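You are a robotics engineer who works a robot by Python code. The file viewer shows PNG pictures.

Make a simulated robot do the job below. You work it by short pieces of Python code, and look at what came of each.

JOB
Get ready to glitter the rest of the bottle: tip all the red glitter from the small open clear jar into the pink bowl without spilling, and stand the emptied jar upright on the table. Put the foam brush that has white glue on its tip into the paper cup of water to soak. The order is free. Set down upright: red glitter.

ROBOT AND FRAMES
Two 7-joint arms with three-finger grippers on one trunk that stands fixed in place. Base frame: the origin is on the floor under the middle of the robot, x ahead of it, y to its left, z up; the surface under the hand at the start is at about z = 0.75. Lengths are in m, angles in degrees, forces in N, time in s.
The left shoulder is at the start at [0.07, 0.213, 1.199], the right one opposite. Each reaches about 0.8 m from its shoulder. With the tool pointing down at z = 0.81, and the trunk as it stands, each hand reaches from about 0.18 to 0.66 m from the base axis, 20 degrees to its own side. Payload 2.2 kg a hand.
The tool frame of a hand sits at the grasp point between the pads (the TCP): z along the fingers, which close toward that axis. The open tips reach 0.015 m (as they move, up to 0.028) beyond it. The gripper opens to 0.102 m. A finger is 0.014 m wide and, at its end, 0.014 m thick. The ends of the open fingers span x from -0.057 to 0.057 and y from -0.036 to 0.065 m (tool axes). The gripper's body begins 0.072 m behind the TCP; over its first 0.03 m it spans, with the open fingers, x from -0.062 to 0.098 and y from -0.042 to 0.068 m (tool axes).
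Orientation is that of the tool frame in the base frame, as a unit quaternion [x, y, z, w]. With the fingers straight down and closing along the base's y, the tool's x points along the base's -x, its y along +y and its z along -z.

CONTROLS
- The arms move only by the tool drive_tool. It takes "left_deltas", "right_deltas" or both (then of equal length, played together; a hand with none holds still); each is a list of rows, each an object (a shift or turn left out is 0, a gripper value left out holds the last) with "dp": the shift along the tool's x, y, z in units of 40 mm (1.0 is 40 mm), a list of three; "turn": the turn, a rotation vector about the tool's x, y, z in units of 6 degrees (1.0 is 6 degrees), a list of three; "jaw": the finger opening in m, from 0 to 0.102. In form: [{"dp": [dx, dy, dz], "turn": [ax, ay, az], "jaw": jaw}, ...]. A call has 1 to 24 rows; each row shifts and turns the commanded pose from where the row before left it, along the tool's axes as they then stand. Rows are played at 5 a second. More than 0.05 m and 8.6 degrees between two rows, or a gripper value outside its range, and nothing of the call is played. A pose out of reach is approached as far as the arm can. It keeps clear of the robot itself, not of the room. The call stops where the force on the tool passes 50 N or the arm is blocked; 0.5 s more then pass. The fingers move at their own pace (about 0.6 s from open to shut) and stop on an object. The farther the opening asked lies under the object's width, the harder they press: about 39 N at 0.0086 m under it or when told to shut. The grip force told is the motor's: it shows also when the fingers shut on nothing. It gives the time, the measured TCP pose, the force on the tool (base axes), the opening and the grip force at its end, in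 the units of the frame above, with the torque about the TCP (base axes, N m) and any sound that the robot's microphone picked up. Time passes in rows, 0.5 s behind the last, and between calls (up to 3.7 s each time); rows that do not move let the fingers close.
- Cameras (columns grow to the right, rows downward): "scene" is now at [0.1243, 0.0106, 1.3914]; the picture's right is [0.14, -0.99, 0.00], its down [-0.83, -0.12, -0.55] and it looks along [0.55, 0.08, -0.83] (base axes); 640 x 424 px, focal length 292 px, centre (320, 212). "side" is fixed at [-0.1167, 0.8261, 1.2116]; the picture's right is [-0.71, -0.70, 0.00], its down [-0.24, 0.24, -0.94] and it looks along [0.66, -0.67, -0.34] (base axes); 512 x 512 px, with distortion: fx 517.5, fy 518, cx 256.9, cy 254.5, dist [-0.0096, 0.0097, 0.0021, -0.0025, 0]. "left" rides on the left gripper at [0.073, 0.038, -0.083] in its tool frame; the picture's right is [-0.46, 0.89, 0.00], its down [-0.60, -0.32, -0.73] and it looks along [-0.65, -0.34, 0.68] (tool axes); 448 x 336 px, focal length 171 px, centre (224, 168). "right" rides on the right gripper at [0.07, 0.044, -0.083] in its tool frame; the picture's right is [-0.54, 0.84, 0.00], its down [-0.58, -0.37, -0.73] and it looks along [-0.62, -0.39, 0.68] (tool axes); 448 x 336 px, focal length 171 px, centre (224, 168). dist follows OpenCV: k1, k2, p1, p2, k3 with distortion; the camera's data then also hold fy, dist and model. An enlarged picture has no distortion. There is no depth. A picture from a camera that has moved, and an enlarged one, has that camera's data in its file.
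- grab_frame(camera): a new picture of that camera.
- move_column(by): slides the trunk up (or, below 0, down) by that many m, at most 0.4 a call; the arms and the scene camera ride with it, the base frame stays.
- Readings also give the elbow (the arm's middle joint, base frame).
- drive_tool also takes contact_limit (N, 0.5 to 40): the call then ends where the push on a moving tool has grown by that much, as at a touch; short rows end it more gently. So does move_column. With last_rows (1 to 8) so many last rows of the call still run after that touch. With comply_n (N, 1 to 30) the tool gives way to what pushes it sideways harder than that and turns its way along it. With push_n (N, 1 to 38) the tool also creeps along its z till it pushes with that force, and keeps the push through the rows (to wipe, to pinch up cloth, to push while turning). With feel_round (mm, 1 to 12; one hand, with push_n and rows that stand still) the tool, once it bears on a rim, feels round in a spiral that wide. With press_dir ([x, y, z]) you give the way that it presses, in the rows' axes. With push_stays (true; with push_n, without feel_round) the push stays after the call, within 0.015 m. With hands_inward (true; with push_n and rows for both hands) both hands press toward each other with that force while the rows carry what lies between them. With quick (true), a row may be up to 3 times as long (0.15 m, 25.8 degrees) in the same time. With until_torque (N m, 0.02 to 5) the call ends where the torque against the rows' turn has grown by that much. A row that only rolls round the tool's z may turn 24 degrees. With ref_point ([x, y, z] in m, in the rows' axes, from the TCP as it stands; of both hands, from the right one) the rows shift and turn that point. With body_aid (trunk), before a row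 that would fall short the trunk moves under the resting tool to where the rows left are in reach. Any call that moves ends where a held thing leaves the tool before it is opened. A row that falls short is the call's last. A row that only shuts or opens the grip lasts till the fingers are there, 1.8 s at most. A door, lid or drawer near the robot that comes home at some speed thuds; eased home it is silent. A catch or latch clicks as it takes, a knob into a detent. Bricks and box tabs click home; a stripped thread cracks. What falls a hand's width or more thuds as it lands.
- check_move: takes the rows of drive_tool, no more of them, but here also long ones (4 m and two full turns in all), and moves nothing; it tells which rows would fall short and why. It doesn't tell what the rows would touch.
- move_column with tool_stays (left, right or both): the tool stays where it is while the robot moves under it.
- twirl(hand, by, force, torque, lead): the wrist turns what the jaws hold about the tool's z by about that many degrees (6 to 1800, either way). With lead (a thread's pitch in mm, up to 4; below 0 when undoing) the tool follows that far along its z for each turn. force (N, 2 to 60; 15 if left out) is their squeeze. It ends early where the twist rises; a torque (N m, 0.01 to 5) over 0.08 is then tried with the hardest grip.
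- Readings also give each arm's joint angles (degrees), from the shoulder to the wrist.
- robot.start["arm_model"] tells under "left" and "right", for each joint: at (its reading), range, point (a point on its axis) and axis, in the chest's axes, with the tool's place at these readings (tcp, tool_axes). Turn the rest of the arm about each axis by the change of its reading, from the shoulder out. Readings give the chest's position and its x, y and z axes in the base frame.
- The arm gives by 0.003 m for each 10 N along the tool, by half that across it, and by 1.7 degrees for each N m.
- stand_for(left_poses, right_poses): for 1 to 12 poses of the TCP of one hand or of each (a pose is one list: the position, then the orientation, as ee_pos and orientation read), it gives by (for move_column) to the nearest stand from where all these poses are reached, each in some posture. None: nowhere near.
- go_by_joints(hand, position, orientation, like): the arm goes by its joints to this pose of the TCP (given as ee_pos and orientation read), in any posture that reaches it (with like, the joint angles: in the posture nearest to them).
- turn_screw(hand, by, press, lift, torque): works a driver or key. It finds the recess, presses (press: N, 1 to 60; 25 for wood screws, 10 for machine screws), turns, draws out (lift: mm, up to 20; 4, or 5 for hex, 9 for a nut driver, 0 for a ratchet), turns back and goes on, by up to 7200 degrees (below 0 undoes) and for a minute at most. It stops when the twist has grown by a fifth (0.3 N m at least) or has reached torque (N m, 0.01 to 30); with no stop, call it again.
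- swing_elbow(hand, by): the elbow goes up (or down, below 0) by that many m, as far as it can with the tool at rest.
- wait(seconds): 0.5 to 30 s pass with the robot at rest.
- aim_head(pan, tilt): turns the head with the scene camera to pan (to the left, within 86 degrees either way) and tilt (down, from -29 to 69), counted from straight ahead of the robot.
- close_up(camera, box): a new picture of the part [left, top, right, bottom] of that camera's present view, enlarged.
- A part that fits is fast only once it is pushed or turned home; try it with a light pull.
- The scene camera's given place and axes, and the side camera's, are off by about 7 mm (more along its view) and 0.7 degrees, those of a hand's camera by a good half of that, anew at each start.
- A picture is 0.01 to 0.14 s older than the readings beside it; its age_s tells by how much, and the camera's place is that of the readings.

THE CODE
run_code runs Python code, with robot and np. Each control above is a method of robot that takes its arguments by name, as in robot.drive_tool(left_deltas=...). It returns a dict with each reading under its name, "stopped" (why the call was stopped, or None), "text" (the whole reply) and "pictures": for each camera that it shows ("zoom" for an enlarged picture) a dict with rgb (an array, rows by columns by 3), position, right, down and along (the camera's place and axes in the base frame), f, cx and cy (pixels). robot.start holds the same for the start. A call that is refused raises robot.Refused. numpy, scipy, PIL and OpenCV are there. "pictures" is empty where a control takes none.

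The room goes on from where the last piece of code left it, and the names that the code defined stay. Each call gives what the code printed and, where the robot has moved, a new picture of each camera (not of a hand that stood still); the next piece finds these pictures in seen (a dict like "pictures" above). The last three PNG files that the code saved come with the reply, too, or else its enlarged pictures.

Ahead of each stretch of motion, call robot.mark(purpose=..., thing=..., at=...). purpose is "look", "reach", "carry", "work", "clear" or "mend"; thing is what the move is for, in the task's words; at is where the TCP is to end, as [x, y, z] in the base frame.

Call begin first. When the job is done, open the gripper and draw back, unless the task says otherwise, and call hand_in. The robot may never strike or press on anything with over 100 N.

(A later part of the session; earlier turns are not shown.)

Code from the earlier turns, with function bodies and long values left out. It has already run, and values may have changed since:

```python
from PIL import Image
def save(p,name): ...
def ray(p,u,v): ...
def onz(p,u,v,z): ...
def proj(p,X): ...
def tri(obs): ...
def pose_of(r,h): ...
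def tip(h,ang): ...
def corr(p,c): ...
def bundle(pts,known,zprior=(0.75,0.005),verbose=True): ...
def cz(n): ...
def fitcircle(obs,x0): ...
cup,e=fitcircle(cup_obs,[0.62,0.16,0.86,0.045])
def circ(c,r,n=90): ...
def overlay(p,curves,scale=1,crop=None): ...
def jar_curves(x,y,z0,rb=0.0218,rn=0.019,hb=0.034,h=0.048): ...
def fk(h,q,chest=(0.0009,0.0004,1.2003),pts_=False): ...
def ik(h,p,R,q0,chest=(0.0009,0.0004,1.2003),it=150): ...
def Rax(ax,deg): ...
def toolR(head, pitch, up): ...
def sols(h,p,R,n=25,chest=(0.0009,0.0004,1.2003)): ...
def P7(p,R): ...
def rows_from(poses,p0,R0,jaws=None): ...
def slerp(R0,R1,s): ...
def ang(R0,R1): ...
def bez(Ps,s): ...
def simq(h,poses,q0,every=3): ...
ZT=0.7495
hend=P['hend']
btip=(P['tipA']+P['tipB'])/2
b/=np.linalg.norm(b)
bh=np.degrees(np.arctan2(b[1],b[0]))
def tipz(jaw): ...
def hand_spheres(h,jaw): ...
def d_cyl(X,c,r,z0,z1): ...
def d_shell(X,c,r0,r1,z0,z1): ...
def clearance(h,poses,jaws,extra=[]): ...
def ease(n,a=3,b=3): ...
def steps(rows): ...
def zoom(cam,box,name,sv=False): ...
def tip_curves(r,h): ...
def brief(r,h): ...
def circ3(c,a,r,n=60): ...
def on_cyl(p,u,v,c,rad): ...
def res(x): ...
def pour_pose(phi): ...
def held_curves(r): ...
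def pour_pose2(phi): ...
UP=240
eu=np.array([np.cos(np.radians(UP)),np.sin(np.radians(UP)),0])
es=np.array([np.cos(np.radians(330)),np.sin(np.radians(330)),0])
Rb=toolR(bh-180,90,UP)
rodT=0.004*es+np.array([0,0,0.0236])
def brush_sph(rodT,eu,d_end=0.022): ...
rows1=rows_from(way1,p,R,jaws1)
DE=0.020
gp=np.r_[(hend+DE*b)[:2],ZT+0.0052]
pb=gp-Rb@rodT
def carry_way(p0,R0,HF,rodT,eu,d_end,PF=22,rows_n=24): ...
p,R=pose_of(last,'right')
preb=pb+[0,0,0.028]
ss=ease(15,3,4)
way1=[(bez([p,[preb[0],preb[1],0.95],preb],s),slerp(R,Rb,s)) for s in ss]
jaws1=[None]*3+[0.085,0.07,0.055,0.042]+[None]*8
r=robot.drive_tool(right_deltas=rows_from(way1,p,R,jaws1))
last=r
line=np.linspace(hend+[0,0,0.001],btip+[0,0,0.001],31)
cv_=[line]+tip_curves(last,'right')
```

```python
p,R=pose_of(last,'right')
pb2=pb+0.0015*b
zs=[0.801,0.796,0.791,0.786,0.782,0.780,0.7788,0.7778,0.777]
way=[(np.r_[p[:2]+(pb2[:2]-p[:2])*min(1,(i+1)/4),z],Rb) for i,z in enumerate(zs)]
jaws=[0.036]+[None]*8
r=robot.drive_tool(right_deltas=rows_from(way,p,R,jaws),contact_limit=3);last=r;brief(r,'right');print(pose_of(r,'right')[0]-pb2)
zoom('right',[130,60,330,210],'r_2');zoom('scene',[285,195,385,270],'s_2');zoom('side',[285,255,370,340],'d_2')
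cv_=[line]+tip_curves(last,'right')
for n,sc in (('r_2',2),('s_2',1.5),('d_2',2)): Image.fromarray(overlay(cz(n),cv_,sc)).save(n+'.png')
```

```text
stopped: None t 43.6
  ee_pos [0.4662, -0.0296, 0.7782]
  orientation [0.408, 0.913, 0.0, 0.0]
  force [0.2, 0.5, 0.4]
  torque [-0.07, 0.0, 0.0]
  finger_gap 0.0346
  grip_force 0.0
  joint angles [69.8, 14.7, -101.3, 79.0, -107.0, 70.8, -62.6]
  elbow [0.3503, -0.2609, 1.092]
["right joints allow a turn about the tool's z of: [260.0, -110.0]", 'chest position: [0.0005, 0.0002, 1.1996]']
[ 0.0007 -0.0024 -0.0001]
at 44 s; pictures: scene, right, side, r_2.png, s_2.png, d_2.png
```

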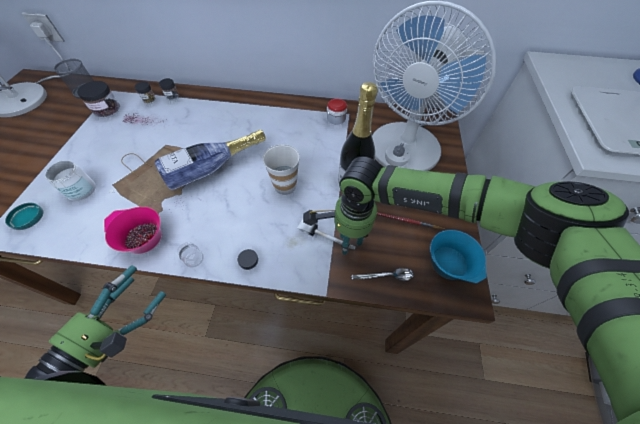

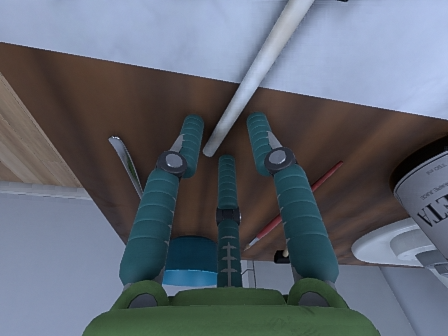

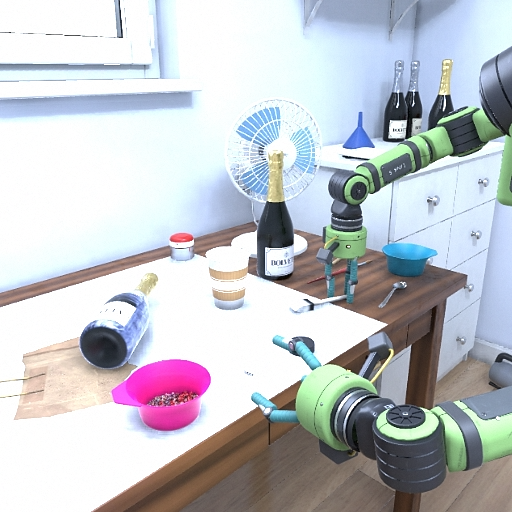

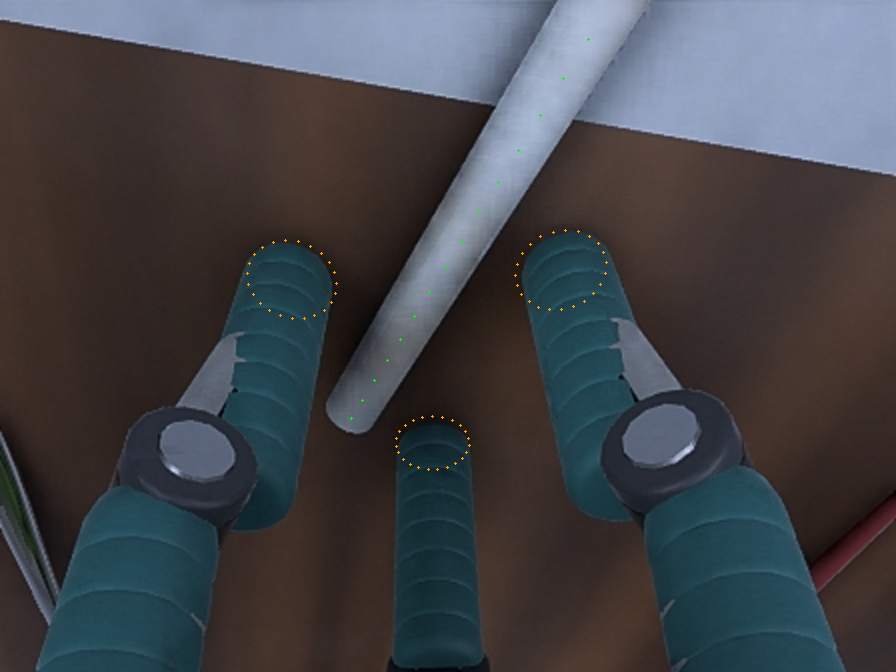

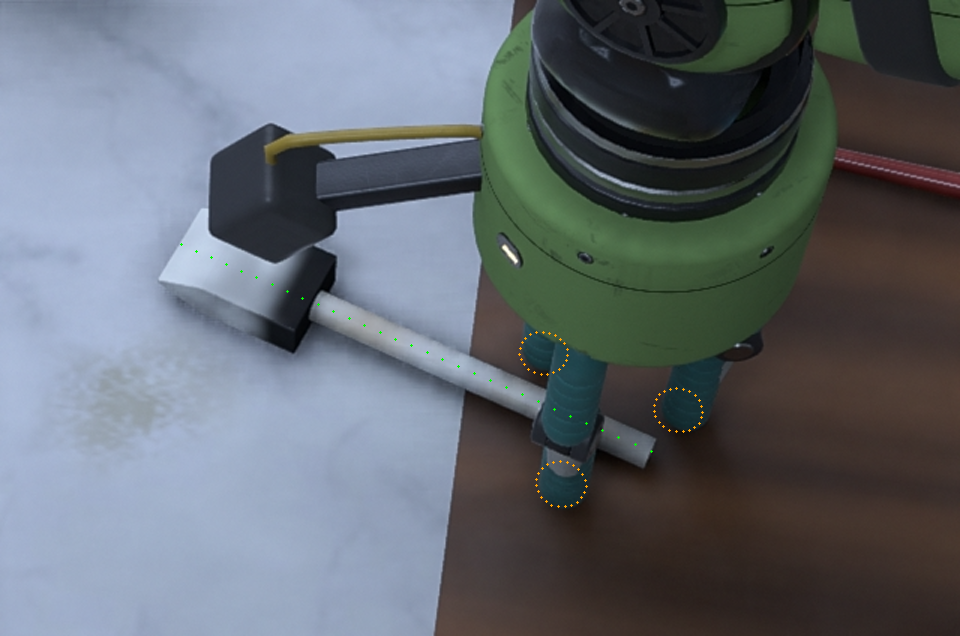

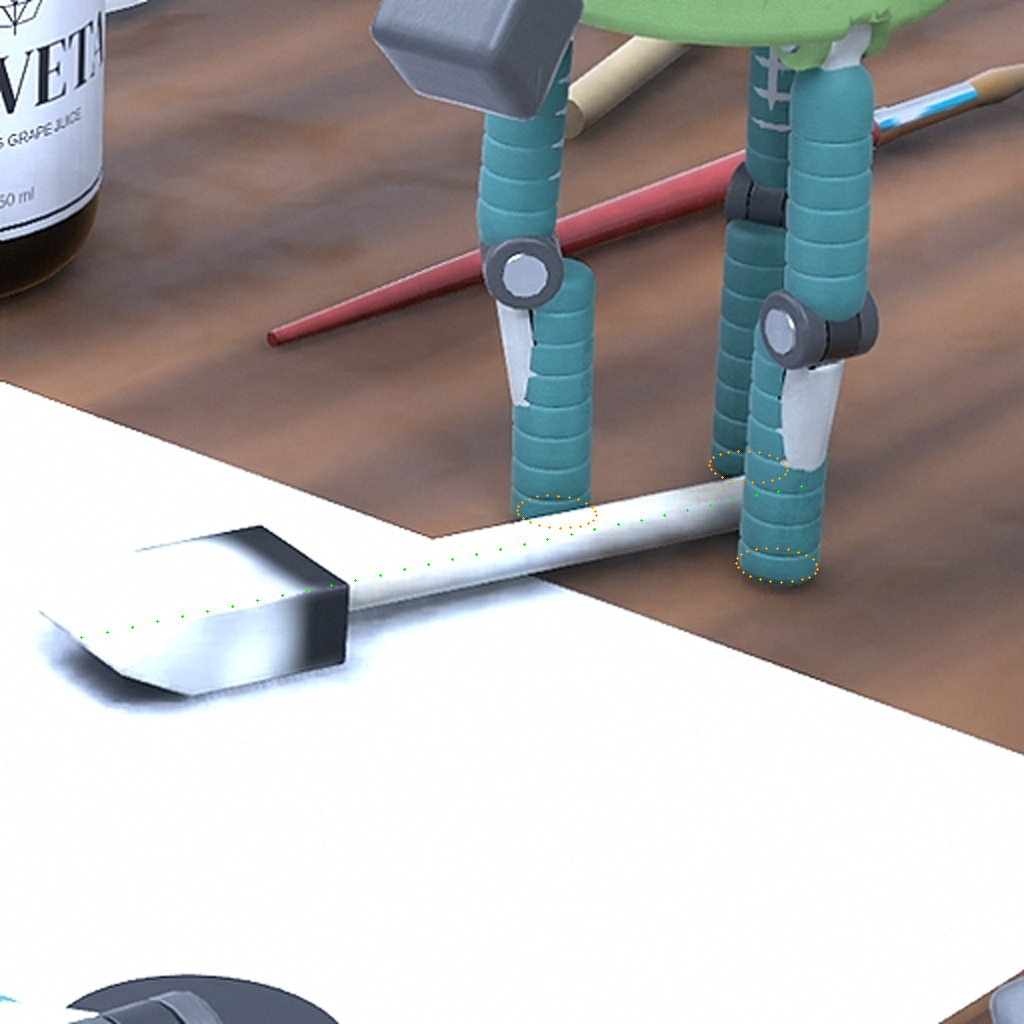

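```python
p,R=pose_of(last,'right')
pt=np.r_[pb2[:2],p[2]-0.0002]
way=[(pt,Rb)]*4
r=robot.drive_tool(right_deltas=rows_from(way,p,R,[0.026,0.018,0.010,None]));last=r;brief(r,'right');print(pose_of(r,'right')[0]-pb2)
zoom('right',[130,60,330,210],'r_2');zoom('scene',[285,195,385,270],'s_2');zoom('side',[285,255,370,340],'d_2')
cv_=[line]+tip_curves(last,'right')
for n,sc in (('r_2',2),('s_2',1.5),('d_2',2)): Image.fromarray(overlay(cz(n),cv_,sc)).save(n+'.png')
```

```text
stopped: None t 45.4
  ee_pos [0.4665, -0.0263, 0.7767]
  orientation [0.406, 0.914, 0.0, -0.001]
  force [-0.5, -0.2, -0.1]
  torque [-0.06, -0.04, -0.03]
  finger_gap 0.0124
  grip_force 19.5
  joint angles [69.7, 14.1, -101.4, 78.5, -107.0, 70.9, -62.9]
  elbow [0.3517, -0.2582, 1.091]
["right joints allow a turn about the tool's z of: [260.0, -110.0]", 'chest position: [0.0005, 0.0002, 1.1996]']
[ 0.001   0.0009 -0.0016]
at 45 s; pictures: scene, right, side, r_2.png, s_2.png, d_2.png
```

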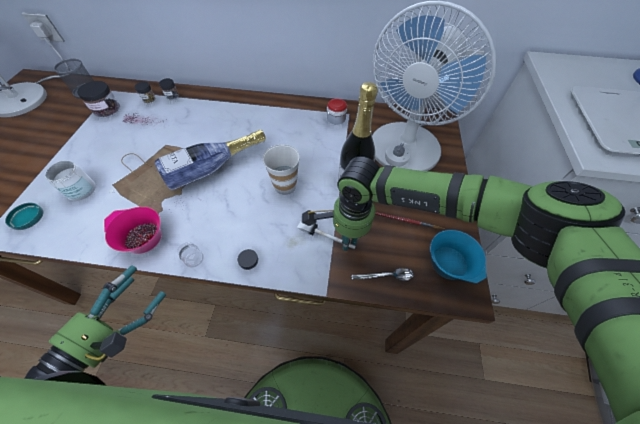

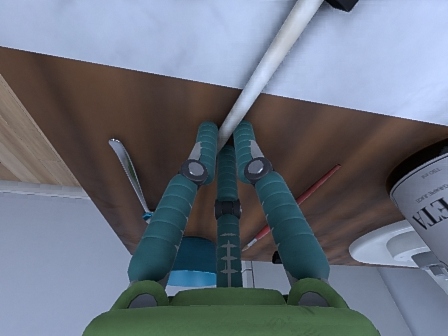

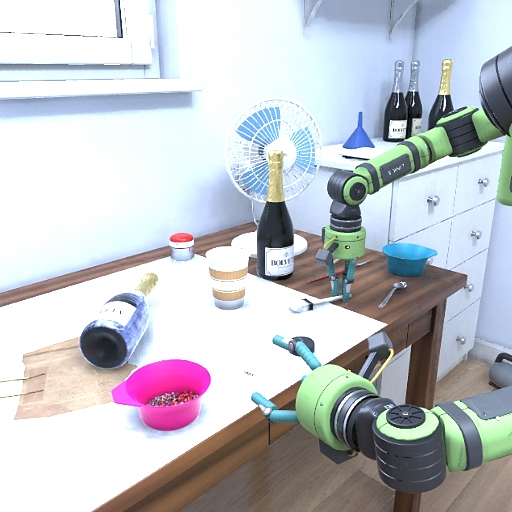

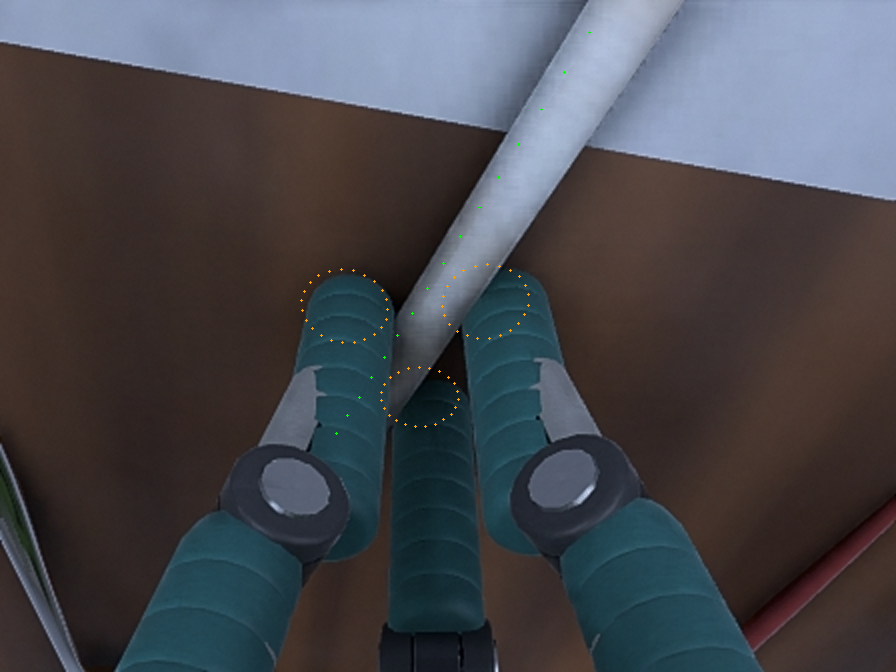

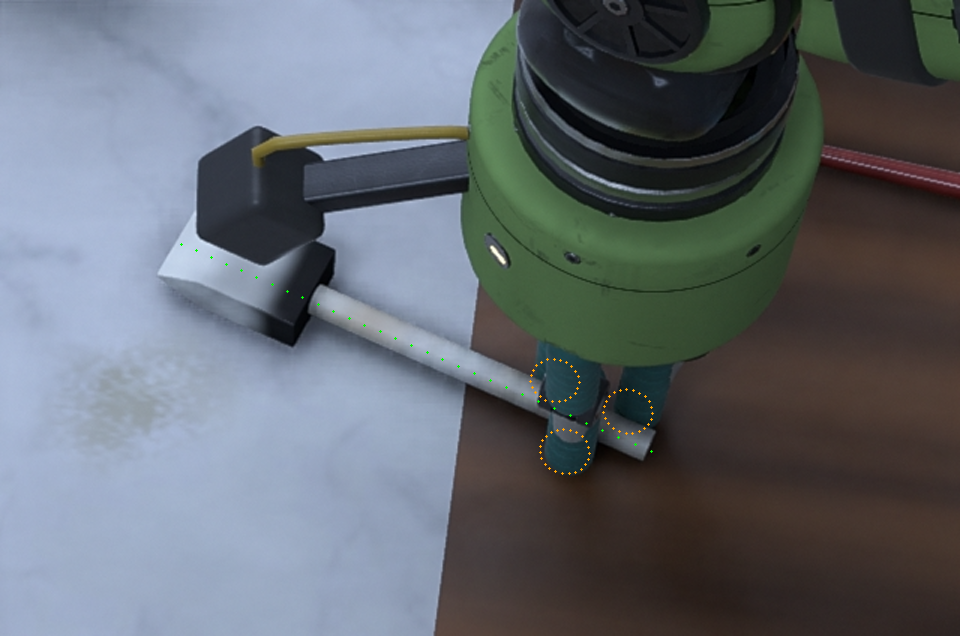

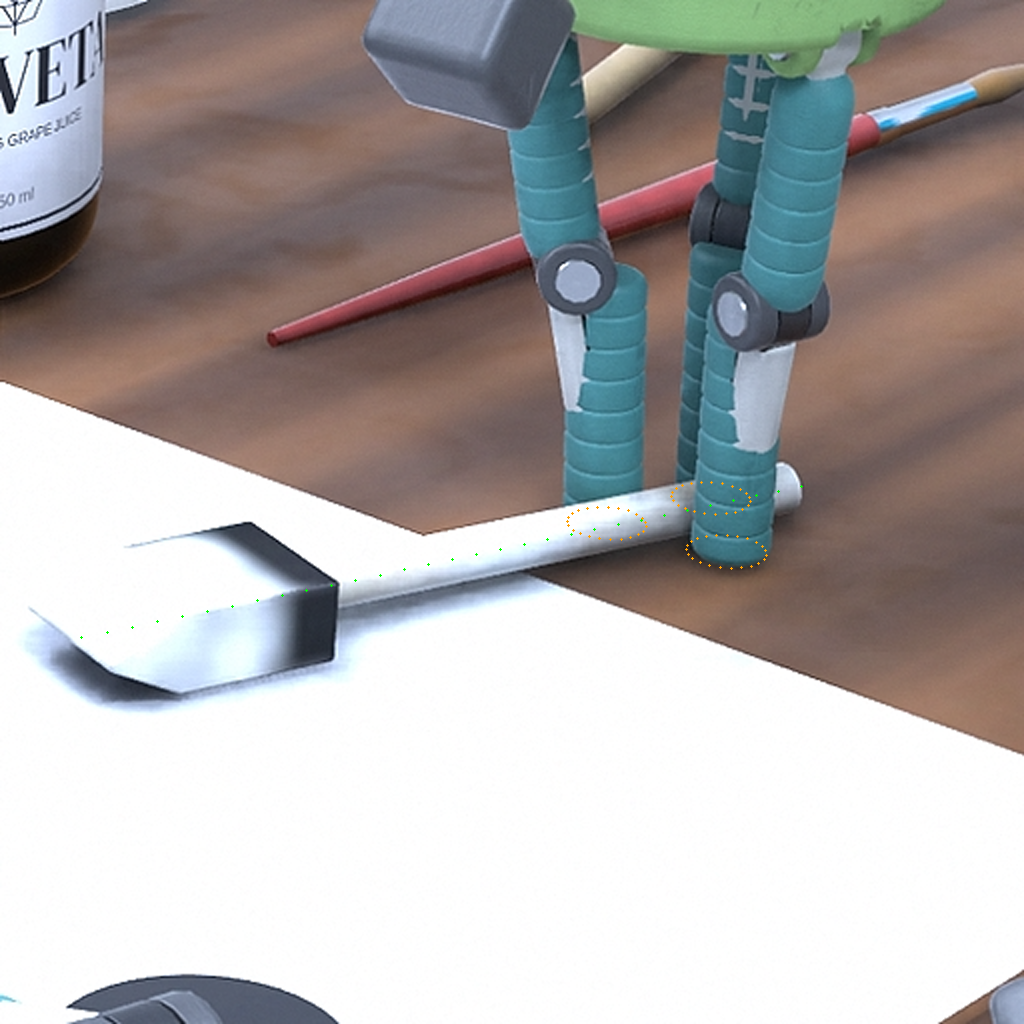

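```python
p,R=pose_of(last,'right')
endT=R.T@(hend+[0.002,0,0.0015]-p);tipT=R.T@(btip+[0.0018,0,0.0005]-p)
eb=(endT-tipT)/np.linalg.norm(endT-tipT);DE=float(endT@eu);rodT=endT-eb*DE;print(rodT,eb,DE)
way2,ptop,pend,Rf=carry_way(p,R,15,rodT,eb,DE)
rows=rows_from(way2,p,R);print(steps(rows),ptop,pend)
clearance('right',way2,0.016,brush_sph(rodT,eb,DE))
c=robot.check_move(right_deltas=rows)['text'];print(c)
c2=robot.check_move(right_deltas=rows_from(way2[1::2]+[(ptop+(pend-ptop)*s,Rf) for s in (0.25,0.5,0.75,1,1.08)],p,R))['text'];print(c2)
assert c.startswith('every') and c2.startswith('every')
robot.mark(purpose='carry',thing='gluey foam brush, into the paper cup of water',at=pend.tolist())
r=robot.drive_tool(right_deltas=rows);last=r;brief(r,'right');print(pose_of(r,'right')[0]-ptop)
def brush_curves(r):
    p,R=pose_of(r,'right');return [np.linspace(endT,tipT,31)@R.T+p,circ(cup[:3],0.045)]
zoom('right',[120,0,448,246],'r_3');zoom('scene',[205,70,365,200],'s_3');zoom('side',[145,150,315,320],'d_3')
for n,sc in (('r_3',2),('s_3',2),('d_3',2)): Image.fromarray(overlay(cz(n),brush_curves(last),sc)).save(n+'.png')
```

```text
[ 0.0024 -0.0014  0.0221] [-0.4981 -0.8669  0.0182] 0.021993788339213092
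(np.float64(0.0228), np.float64(7.01)) [0.6469 0.1634 1.0081] [0.6372 0.1608 0.8856]
{'table': (0.0066, 0, 'f90'), 'bowl': (0.2976, 6, 'foam'), 'jar': (0.2109, 4, 'foam'), 'cup': (0.0298, 21, 'foam'), 'bottle': (0.0775, 4, 'box')}
every row is in reach
every row is in reach
stopped: None t 50.7
  ee_pos [0.6472, 0.1651, 1.0077]
  orientation [-0.504, 0.659, -0.213, 0.516]
  force [-0.7, -0.3, 0.1]
  torque [0.0, 0.0, 0.02]
  finger_gap 0.0124
  grip_force 19.7
  joint angles [93.1, -12.6, -119.2, 66.0, -154.3, 53.7, -133.6]
  elbow [0.3602, -0.1247, 1.1999]
["right joints allow a turn about the tool's z of: [320.0, -50.0]", 'chest position: [0.0005, 0.0003, 1.1996]']
[ 0.0003  0.0017 -0.0004]
at 51 s; pictures: scene, right, side, r_3.png, s_3.png, d_3.png
```

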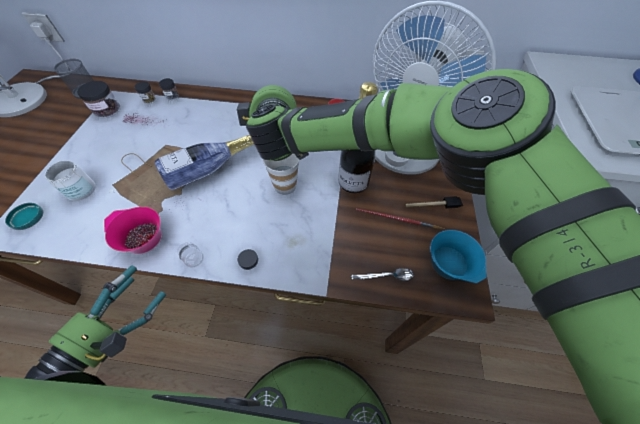

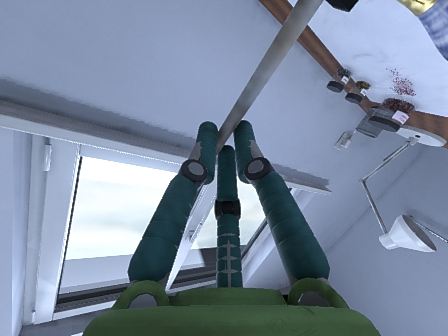

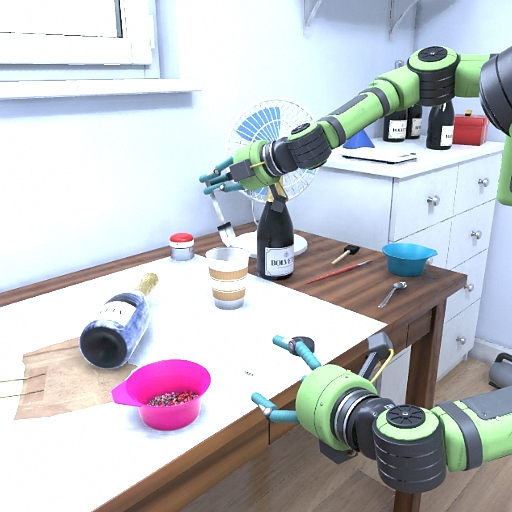

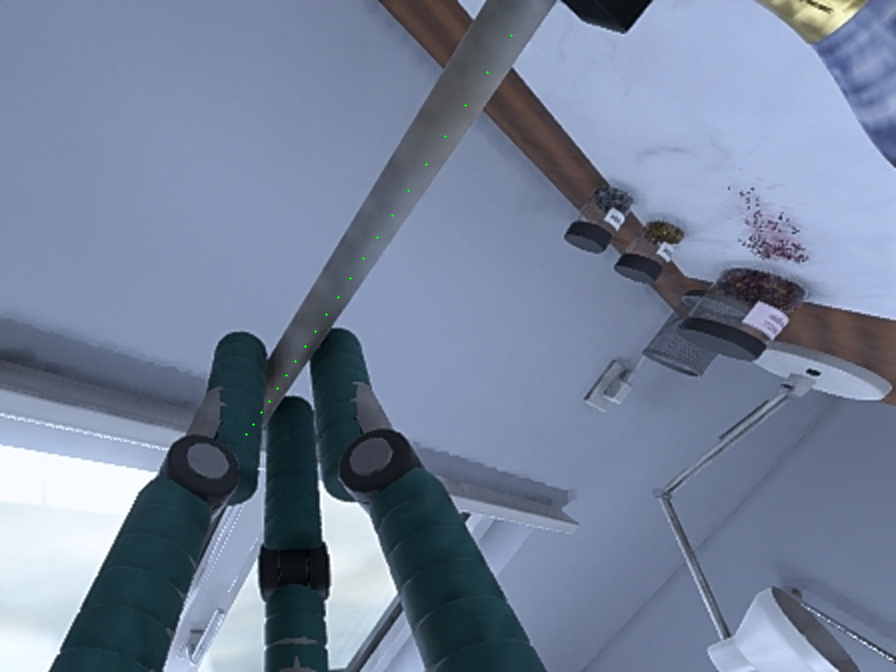

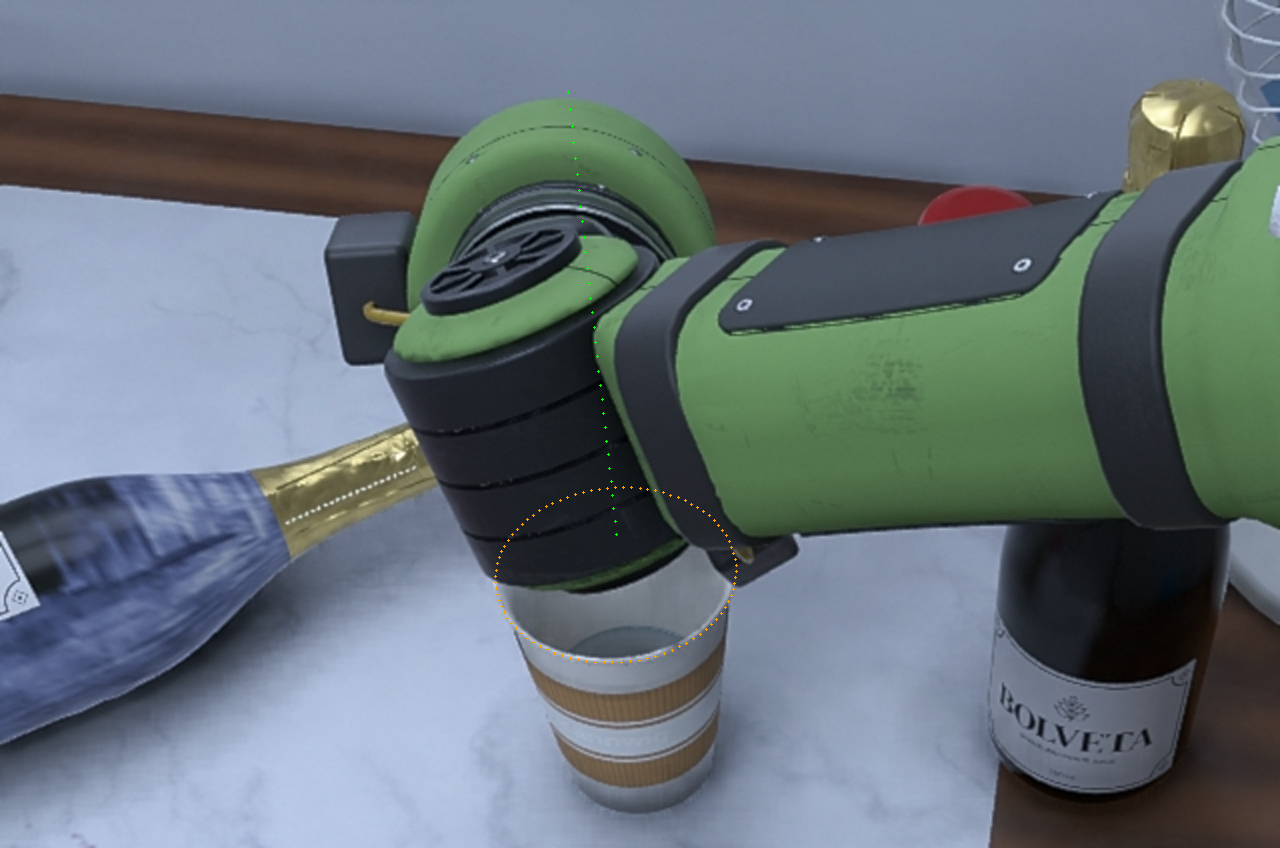

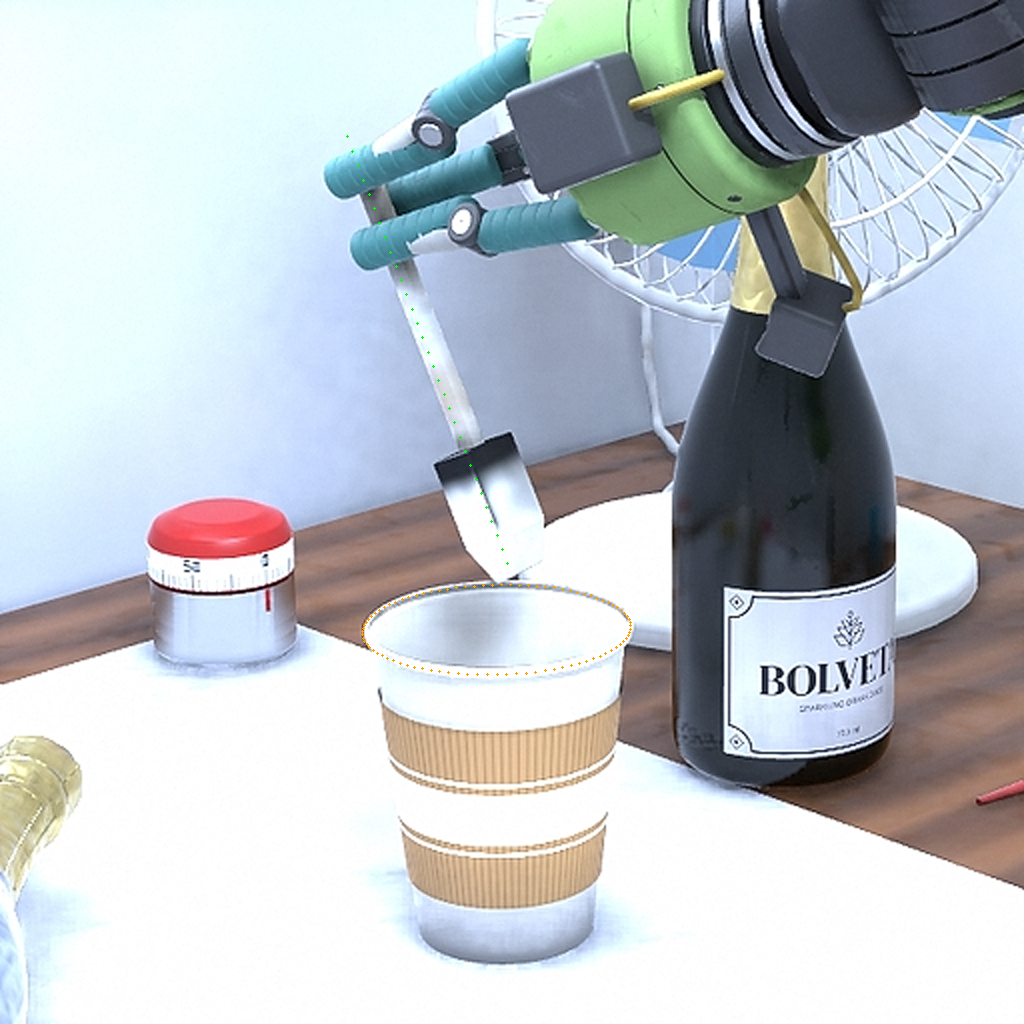

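```python
p,R=pose_of(last,'right')
pm=pend+[0,0,0.010]
way=[(p+(pm-p)*s,Rf) for s in ease(12,2,5)]
clearance('right',way+[(pend-[0,0,0.003],Rf)],0.016,brush_sph(rodT,eb,DE));clearance('right',[(pend-[0,0,0.003],Rf)],0.03)
r=robot.drive_tool(right_deltas=rows_from(way,p,R));last=r;brief(r,'right');print(pose_of(r,'right')[0]-pm)
p,R=pose_of(last,'right')
if r['stopped'] is None and np.linalg.norm(p-pm)<0.004:
    way=[(p+(pend-[0,0,0.002]-p)*s,Rf) for s in (0.25,0.5,0.7,0.85,1)]
    r=robot.drive_tool(right_deltas=rows_from(way,p,R),contact_limit=2);last=r;brief(r,'right');print(pose_of(r,'right')[0]-pend)
zoom('right',[120,0,448,246],'r_3');zoom('scene',[225,100,345,200],'s_3');zoom('side',[165,205,280,320],'d_3')
for n,sc in (('r_3',2),('s_3',1.5),('d_3',2)): Image.fromarray(overlay(cz(n),brush_curves(last),sc)).save(n+'.png')
```

```text
{'table': (0.0067, 12, 'foam'), 'bowl': (0.2516, 12, 'box'), 'jar': (0.2032, 12, 'box'), 'cup': (0.0067, 12, 'f90'), 'bottle': (0.0999, 1, 'cam')}
{'table': (0.0679, 0, 'cam'), 'bowl': (0.2516, 0, 'box'), 'jar': (0.2032, 0, 'box'), 'cup': (0.0065, 0, 'f330'), 'bottle': (0.1027, 0, 'k330')}
stopped: None t 53.4
  ee_pos [0.6356, 0.1614, 0.8945]
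  orientation [-0.505, 0.656, -0.218, 0.517]
  force [-0.6, -0.8, -0.5]
  torque [0.01, 0.02, 0.0]
  finger_gap 0.0124
  grip_force 19.3
  joint angles [80.1, -18.5, -131.7, 53.9, -164.2, 50.1, -120.6]
  elbow [0.342, -0.0981, 1.134]
["right joints allow a turn about the tool's z of: [290.0, -60.0]", 'chest position: [0.0005, 0.0002, 1.1995]']
[-0.0016  0.0006 -0.0011]
stopped: None t 55.1
  ee_pos [0.6376, 0.1592, 0.8827]
  orientation [-0.505, 0.659, -0.213, 0.515]
  force [0.3, 0.1, -0.2]
  torque [-0.01, 0.02, 0.01]
  finger_gap 0.0124
  grip_force 18.9
  joint angles [78.2, -19.1, -132.1, 50.8, -164.8, 48.1, -120.2]
  elbow [0.3377, -0.0939, 1.1254]
["right joints allow a turn about the tool's z of: [290.0, -30.0]", 'chest position: [0.0005, 0.0002, 1.1995]']
[ 0.0004 -0.0016 -0.0029]
at 55 s; pictures: scene, right, side, r_3.png, s_3.png, d_3.png
```

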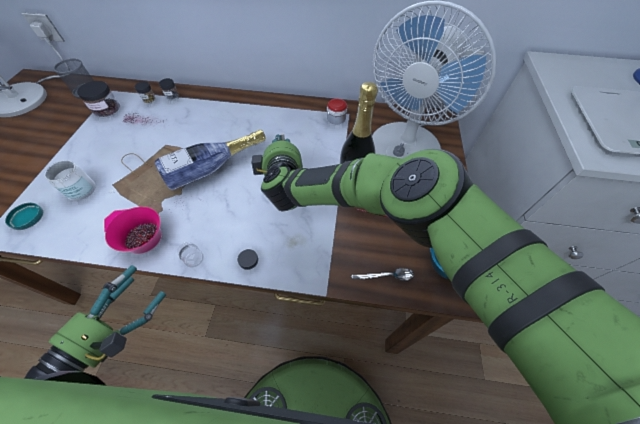

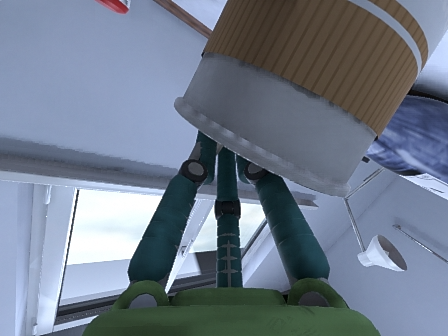

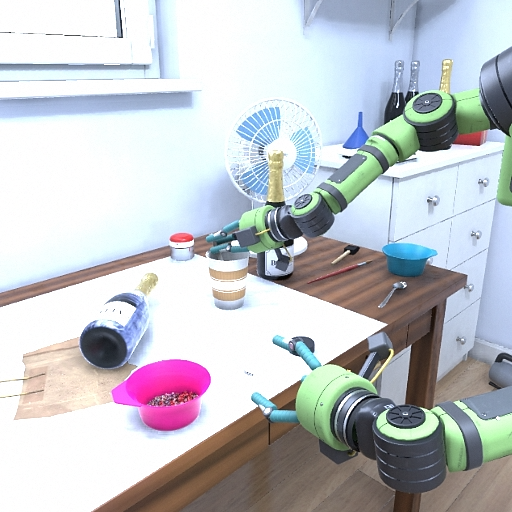

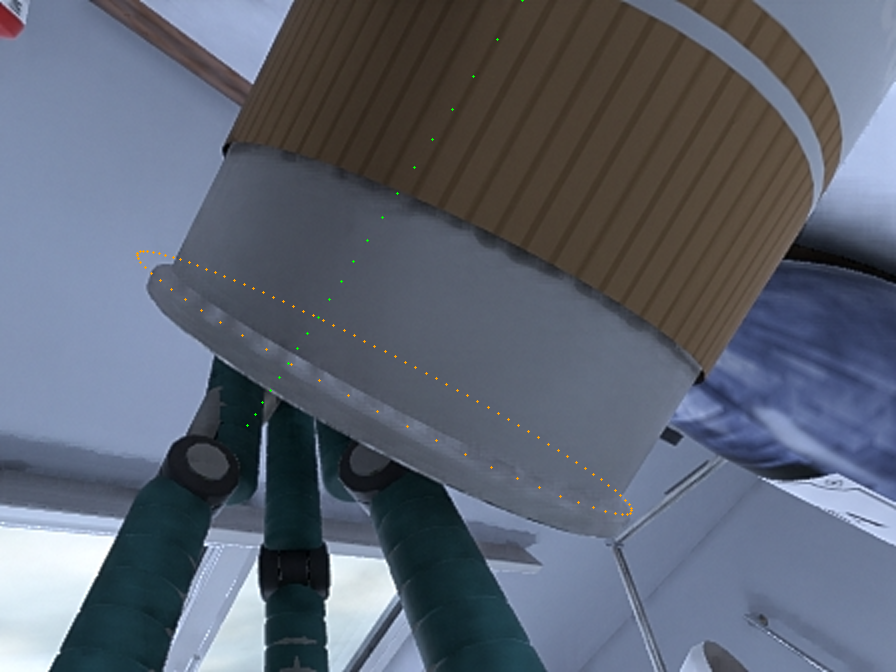

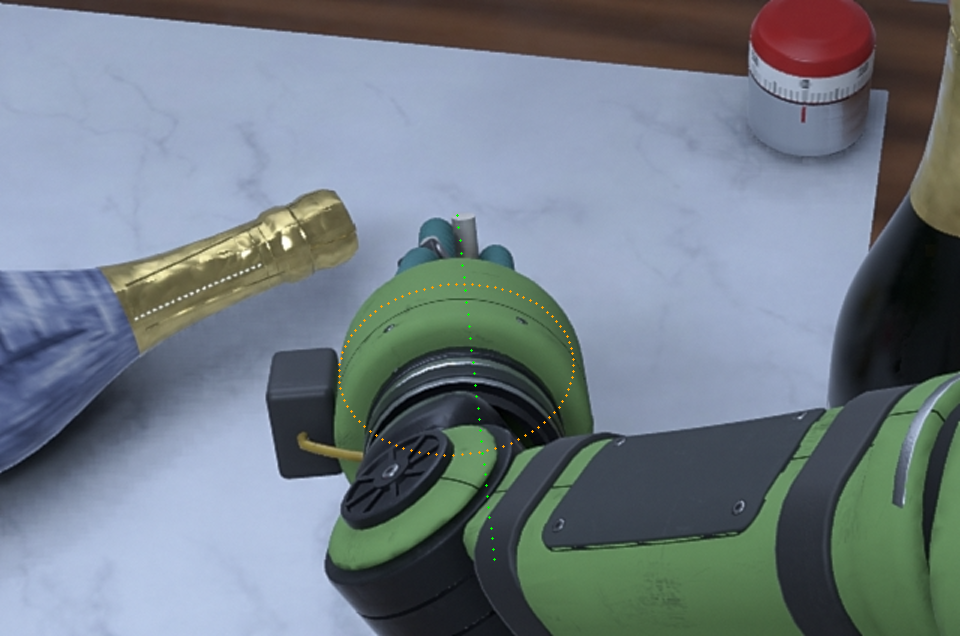

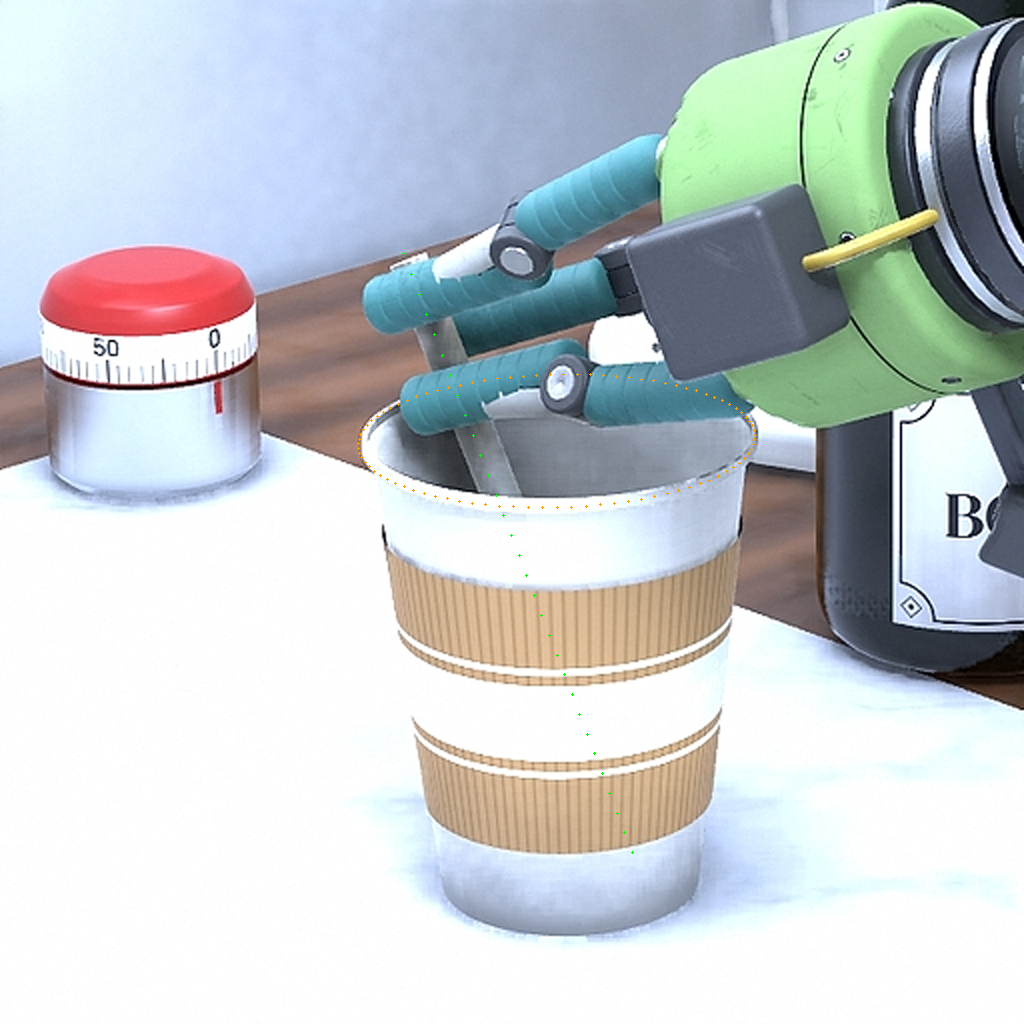

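```python
p,R=pose_of(last,'right')
pE=np.array([0.52,0.03,0.98])
ss=ease(12,3,3)
way=[(p,R)]*3+[(bez([p,p-0.06*R[:,2]+[0,0,0.025],[0.55,0.11,0.97],pE],s),R) for s in ss]
jaws=[0.02,0.028,None]+[None]*5+[0.045,0.065,0.085,0.1]+[None]*3
jj=[];cur=0.02
for j in jaws: cur=j or cur;jj.append(cur)
rows=rows_from(way,p,R,jaws);clearance('right',way,jj)
c=robot.check_move(right_deltas=rows)['text'];print(c)
assert c.startswith('every')
robot.mark(purpose='clear',thing='foam brush in the paper cup',at=pE.tolist())
r=robot.drive_tool(right_deltas=rows);last=r;brief(r,'right')
zoom('scene',[240,135,330,200],'s_end',True);zoom('side',[180,220,280,320],'d_end',True);zoom('scene',[0,140,280,325],'s_end2',True)
```

```text
{'table': (0.0685, 2, 'cam'), 'bowl': (0.2534, 2, 'box'), 'jar': (0.2048, 0, 'box'), 'cup': (0.0065, 2, 'f330'), 'bottle': (0.0641, 10, 'f330')}
every row is in reach
stopped: None t 59.0
  ee_pos [0.5199, 0.0302, 0.982]
  orientation [-0.505, 0.659, -0.211, 0.516]
  force [-0.2, -0.3, -0.6]
  torque [-0.02, -0.01, 0.02]
  finger_gap 0.0976
  grip_force 0.1
  joint angles [111.4, -1.9, -140.2, 117.5, -164.1, 74.6, -96.9]
  elbow [0.3569, -0.184, 1.2879]
["right joints allow a turn about the tool's z of: [270.0, -80.0]", 'chest position: [0.0004, 0.0002, 1.1994]']
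at 59 s; pictures: scene, right, side, s_end.png, d_end.png, s_end2.png
```

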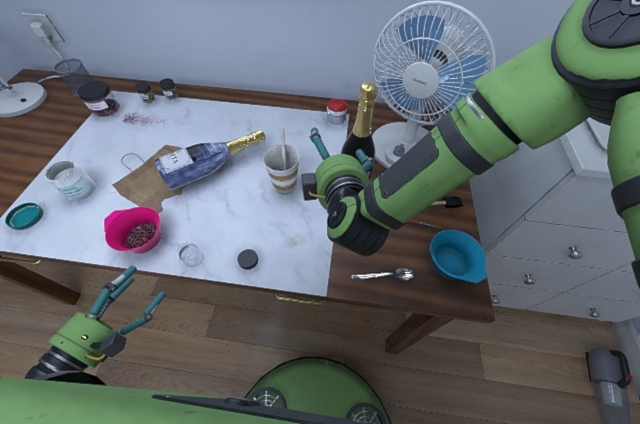

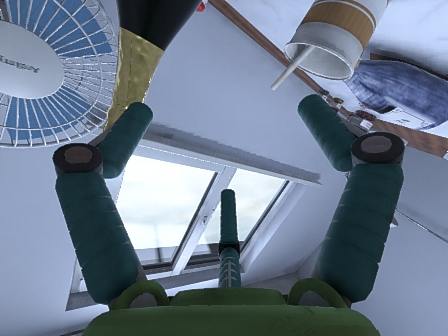

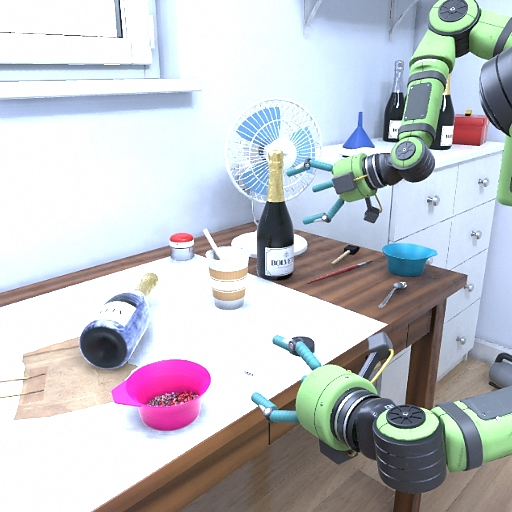

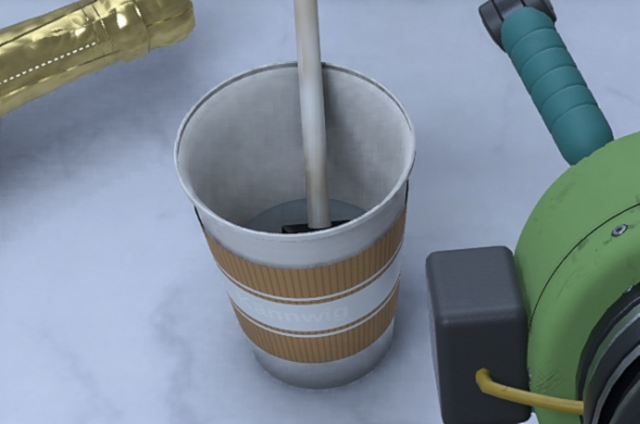

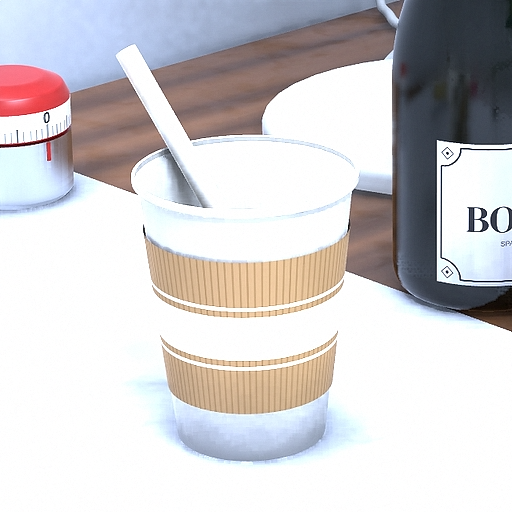

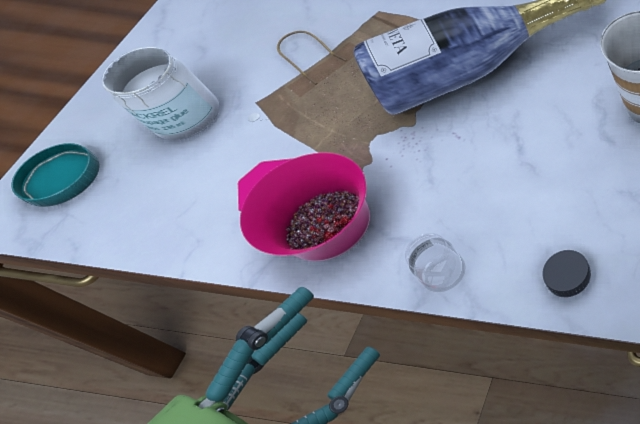

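Request:
hand_in()

```text
Handed in.
```

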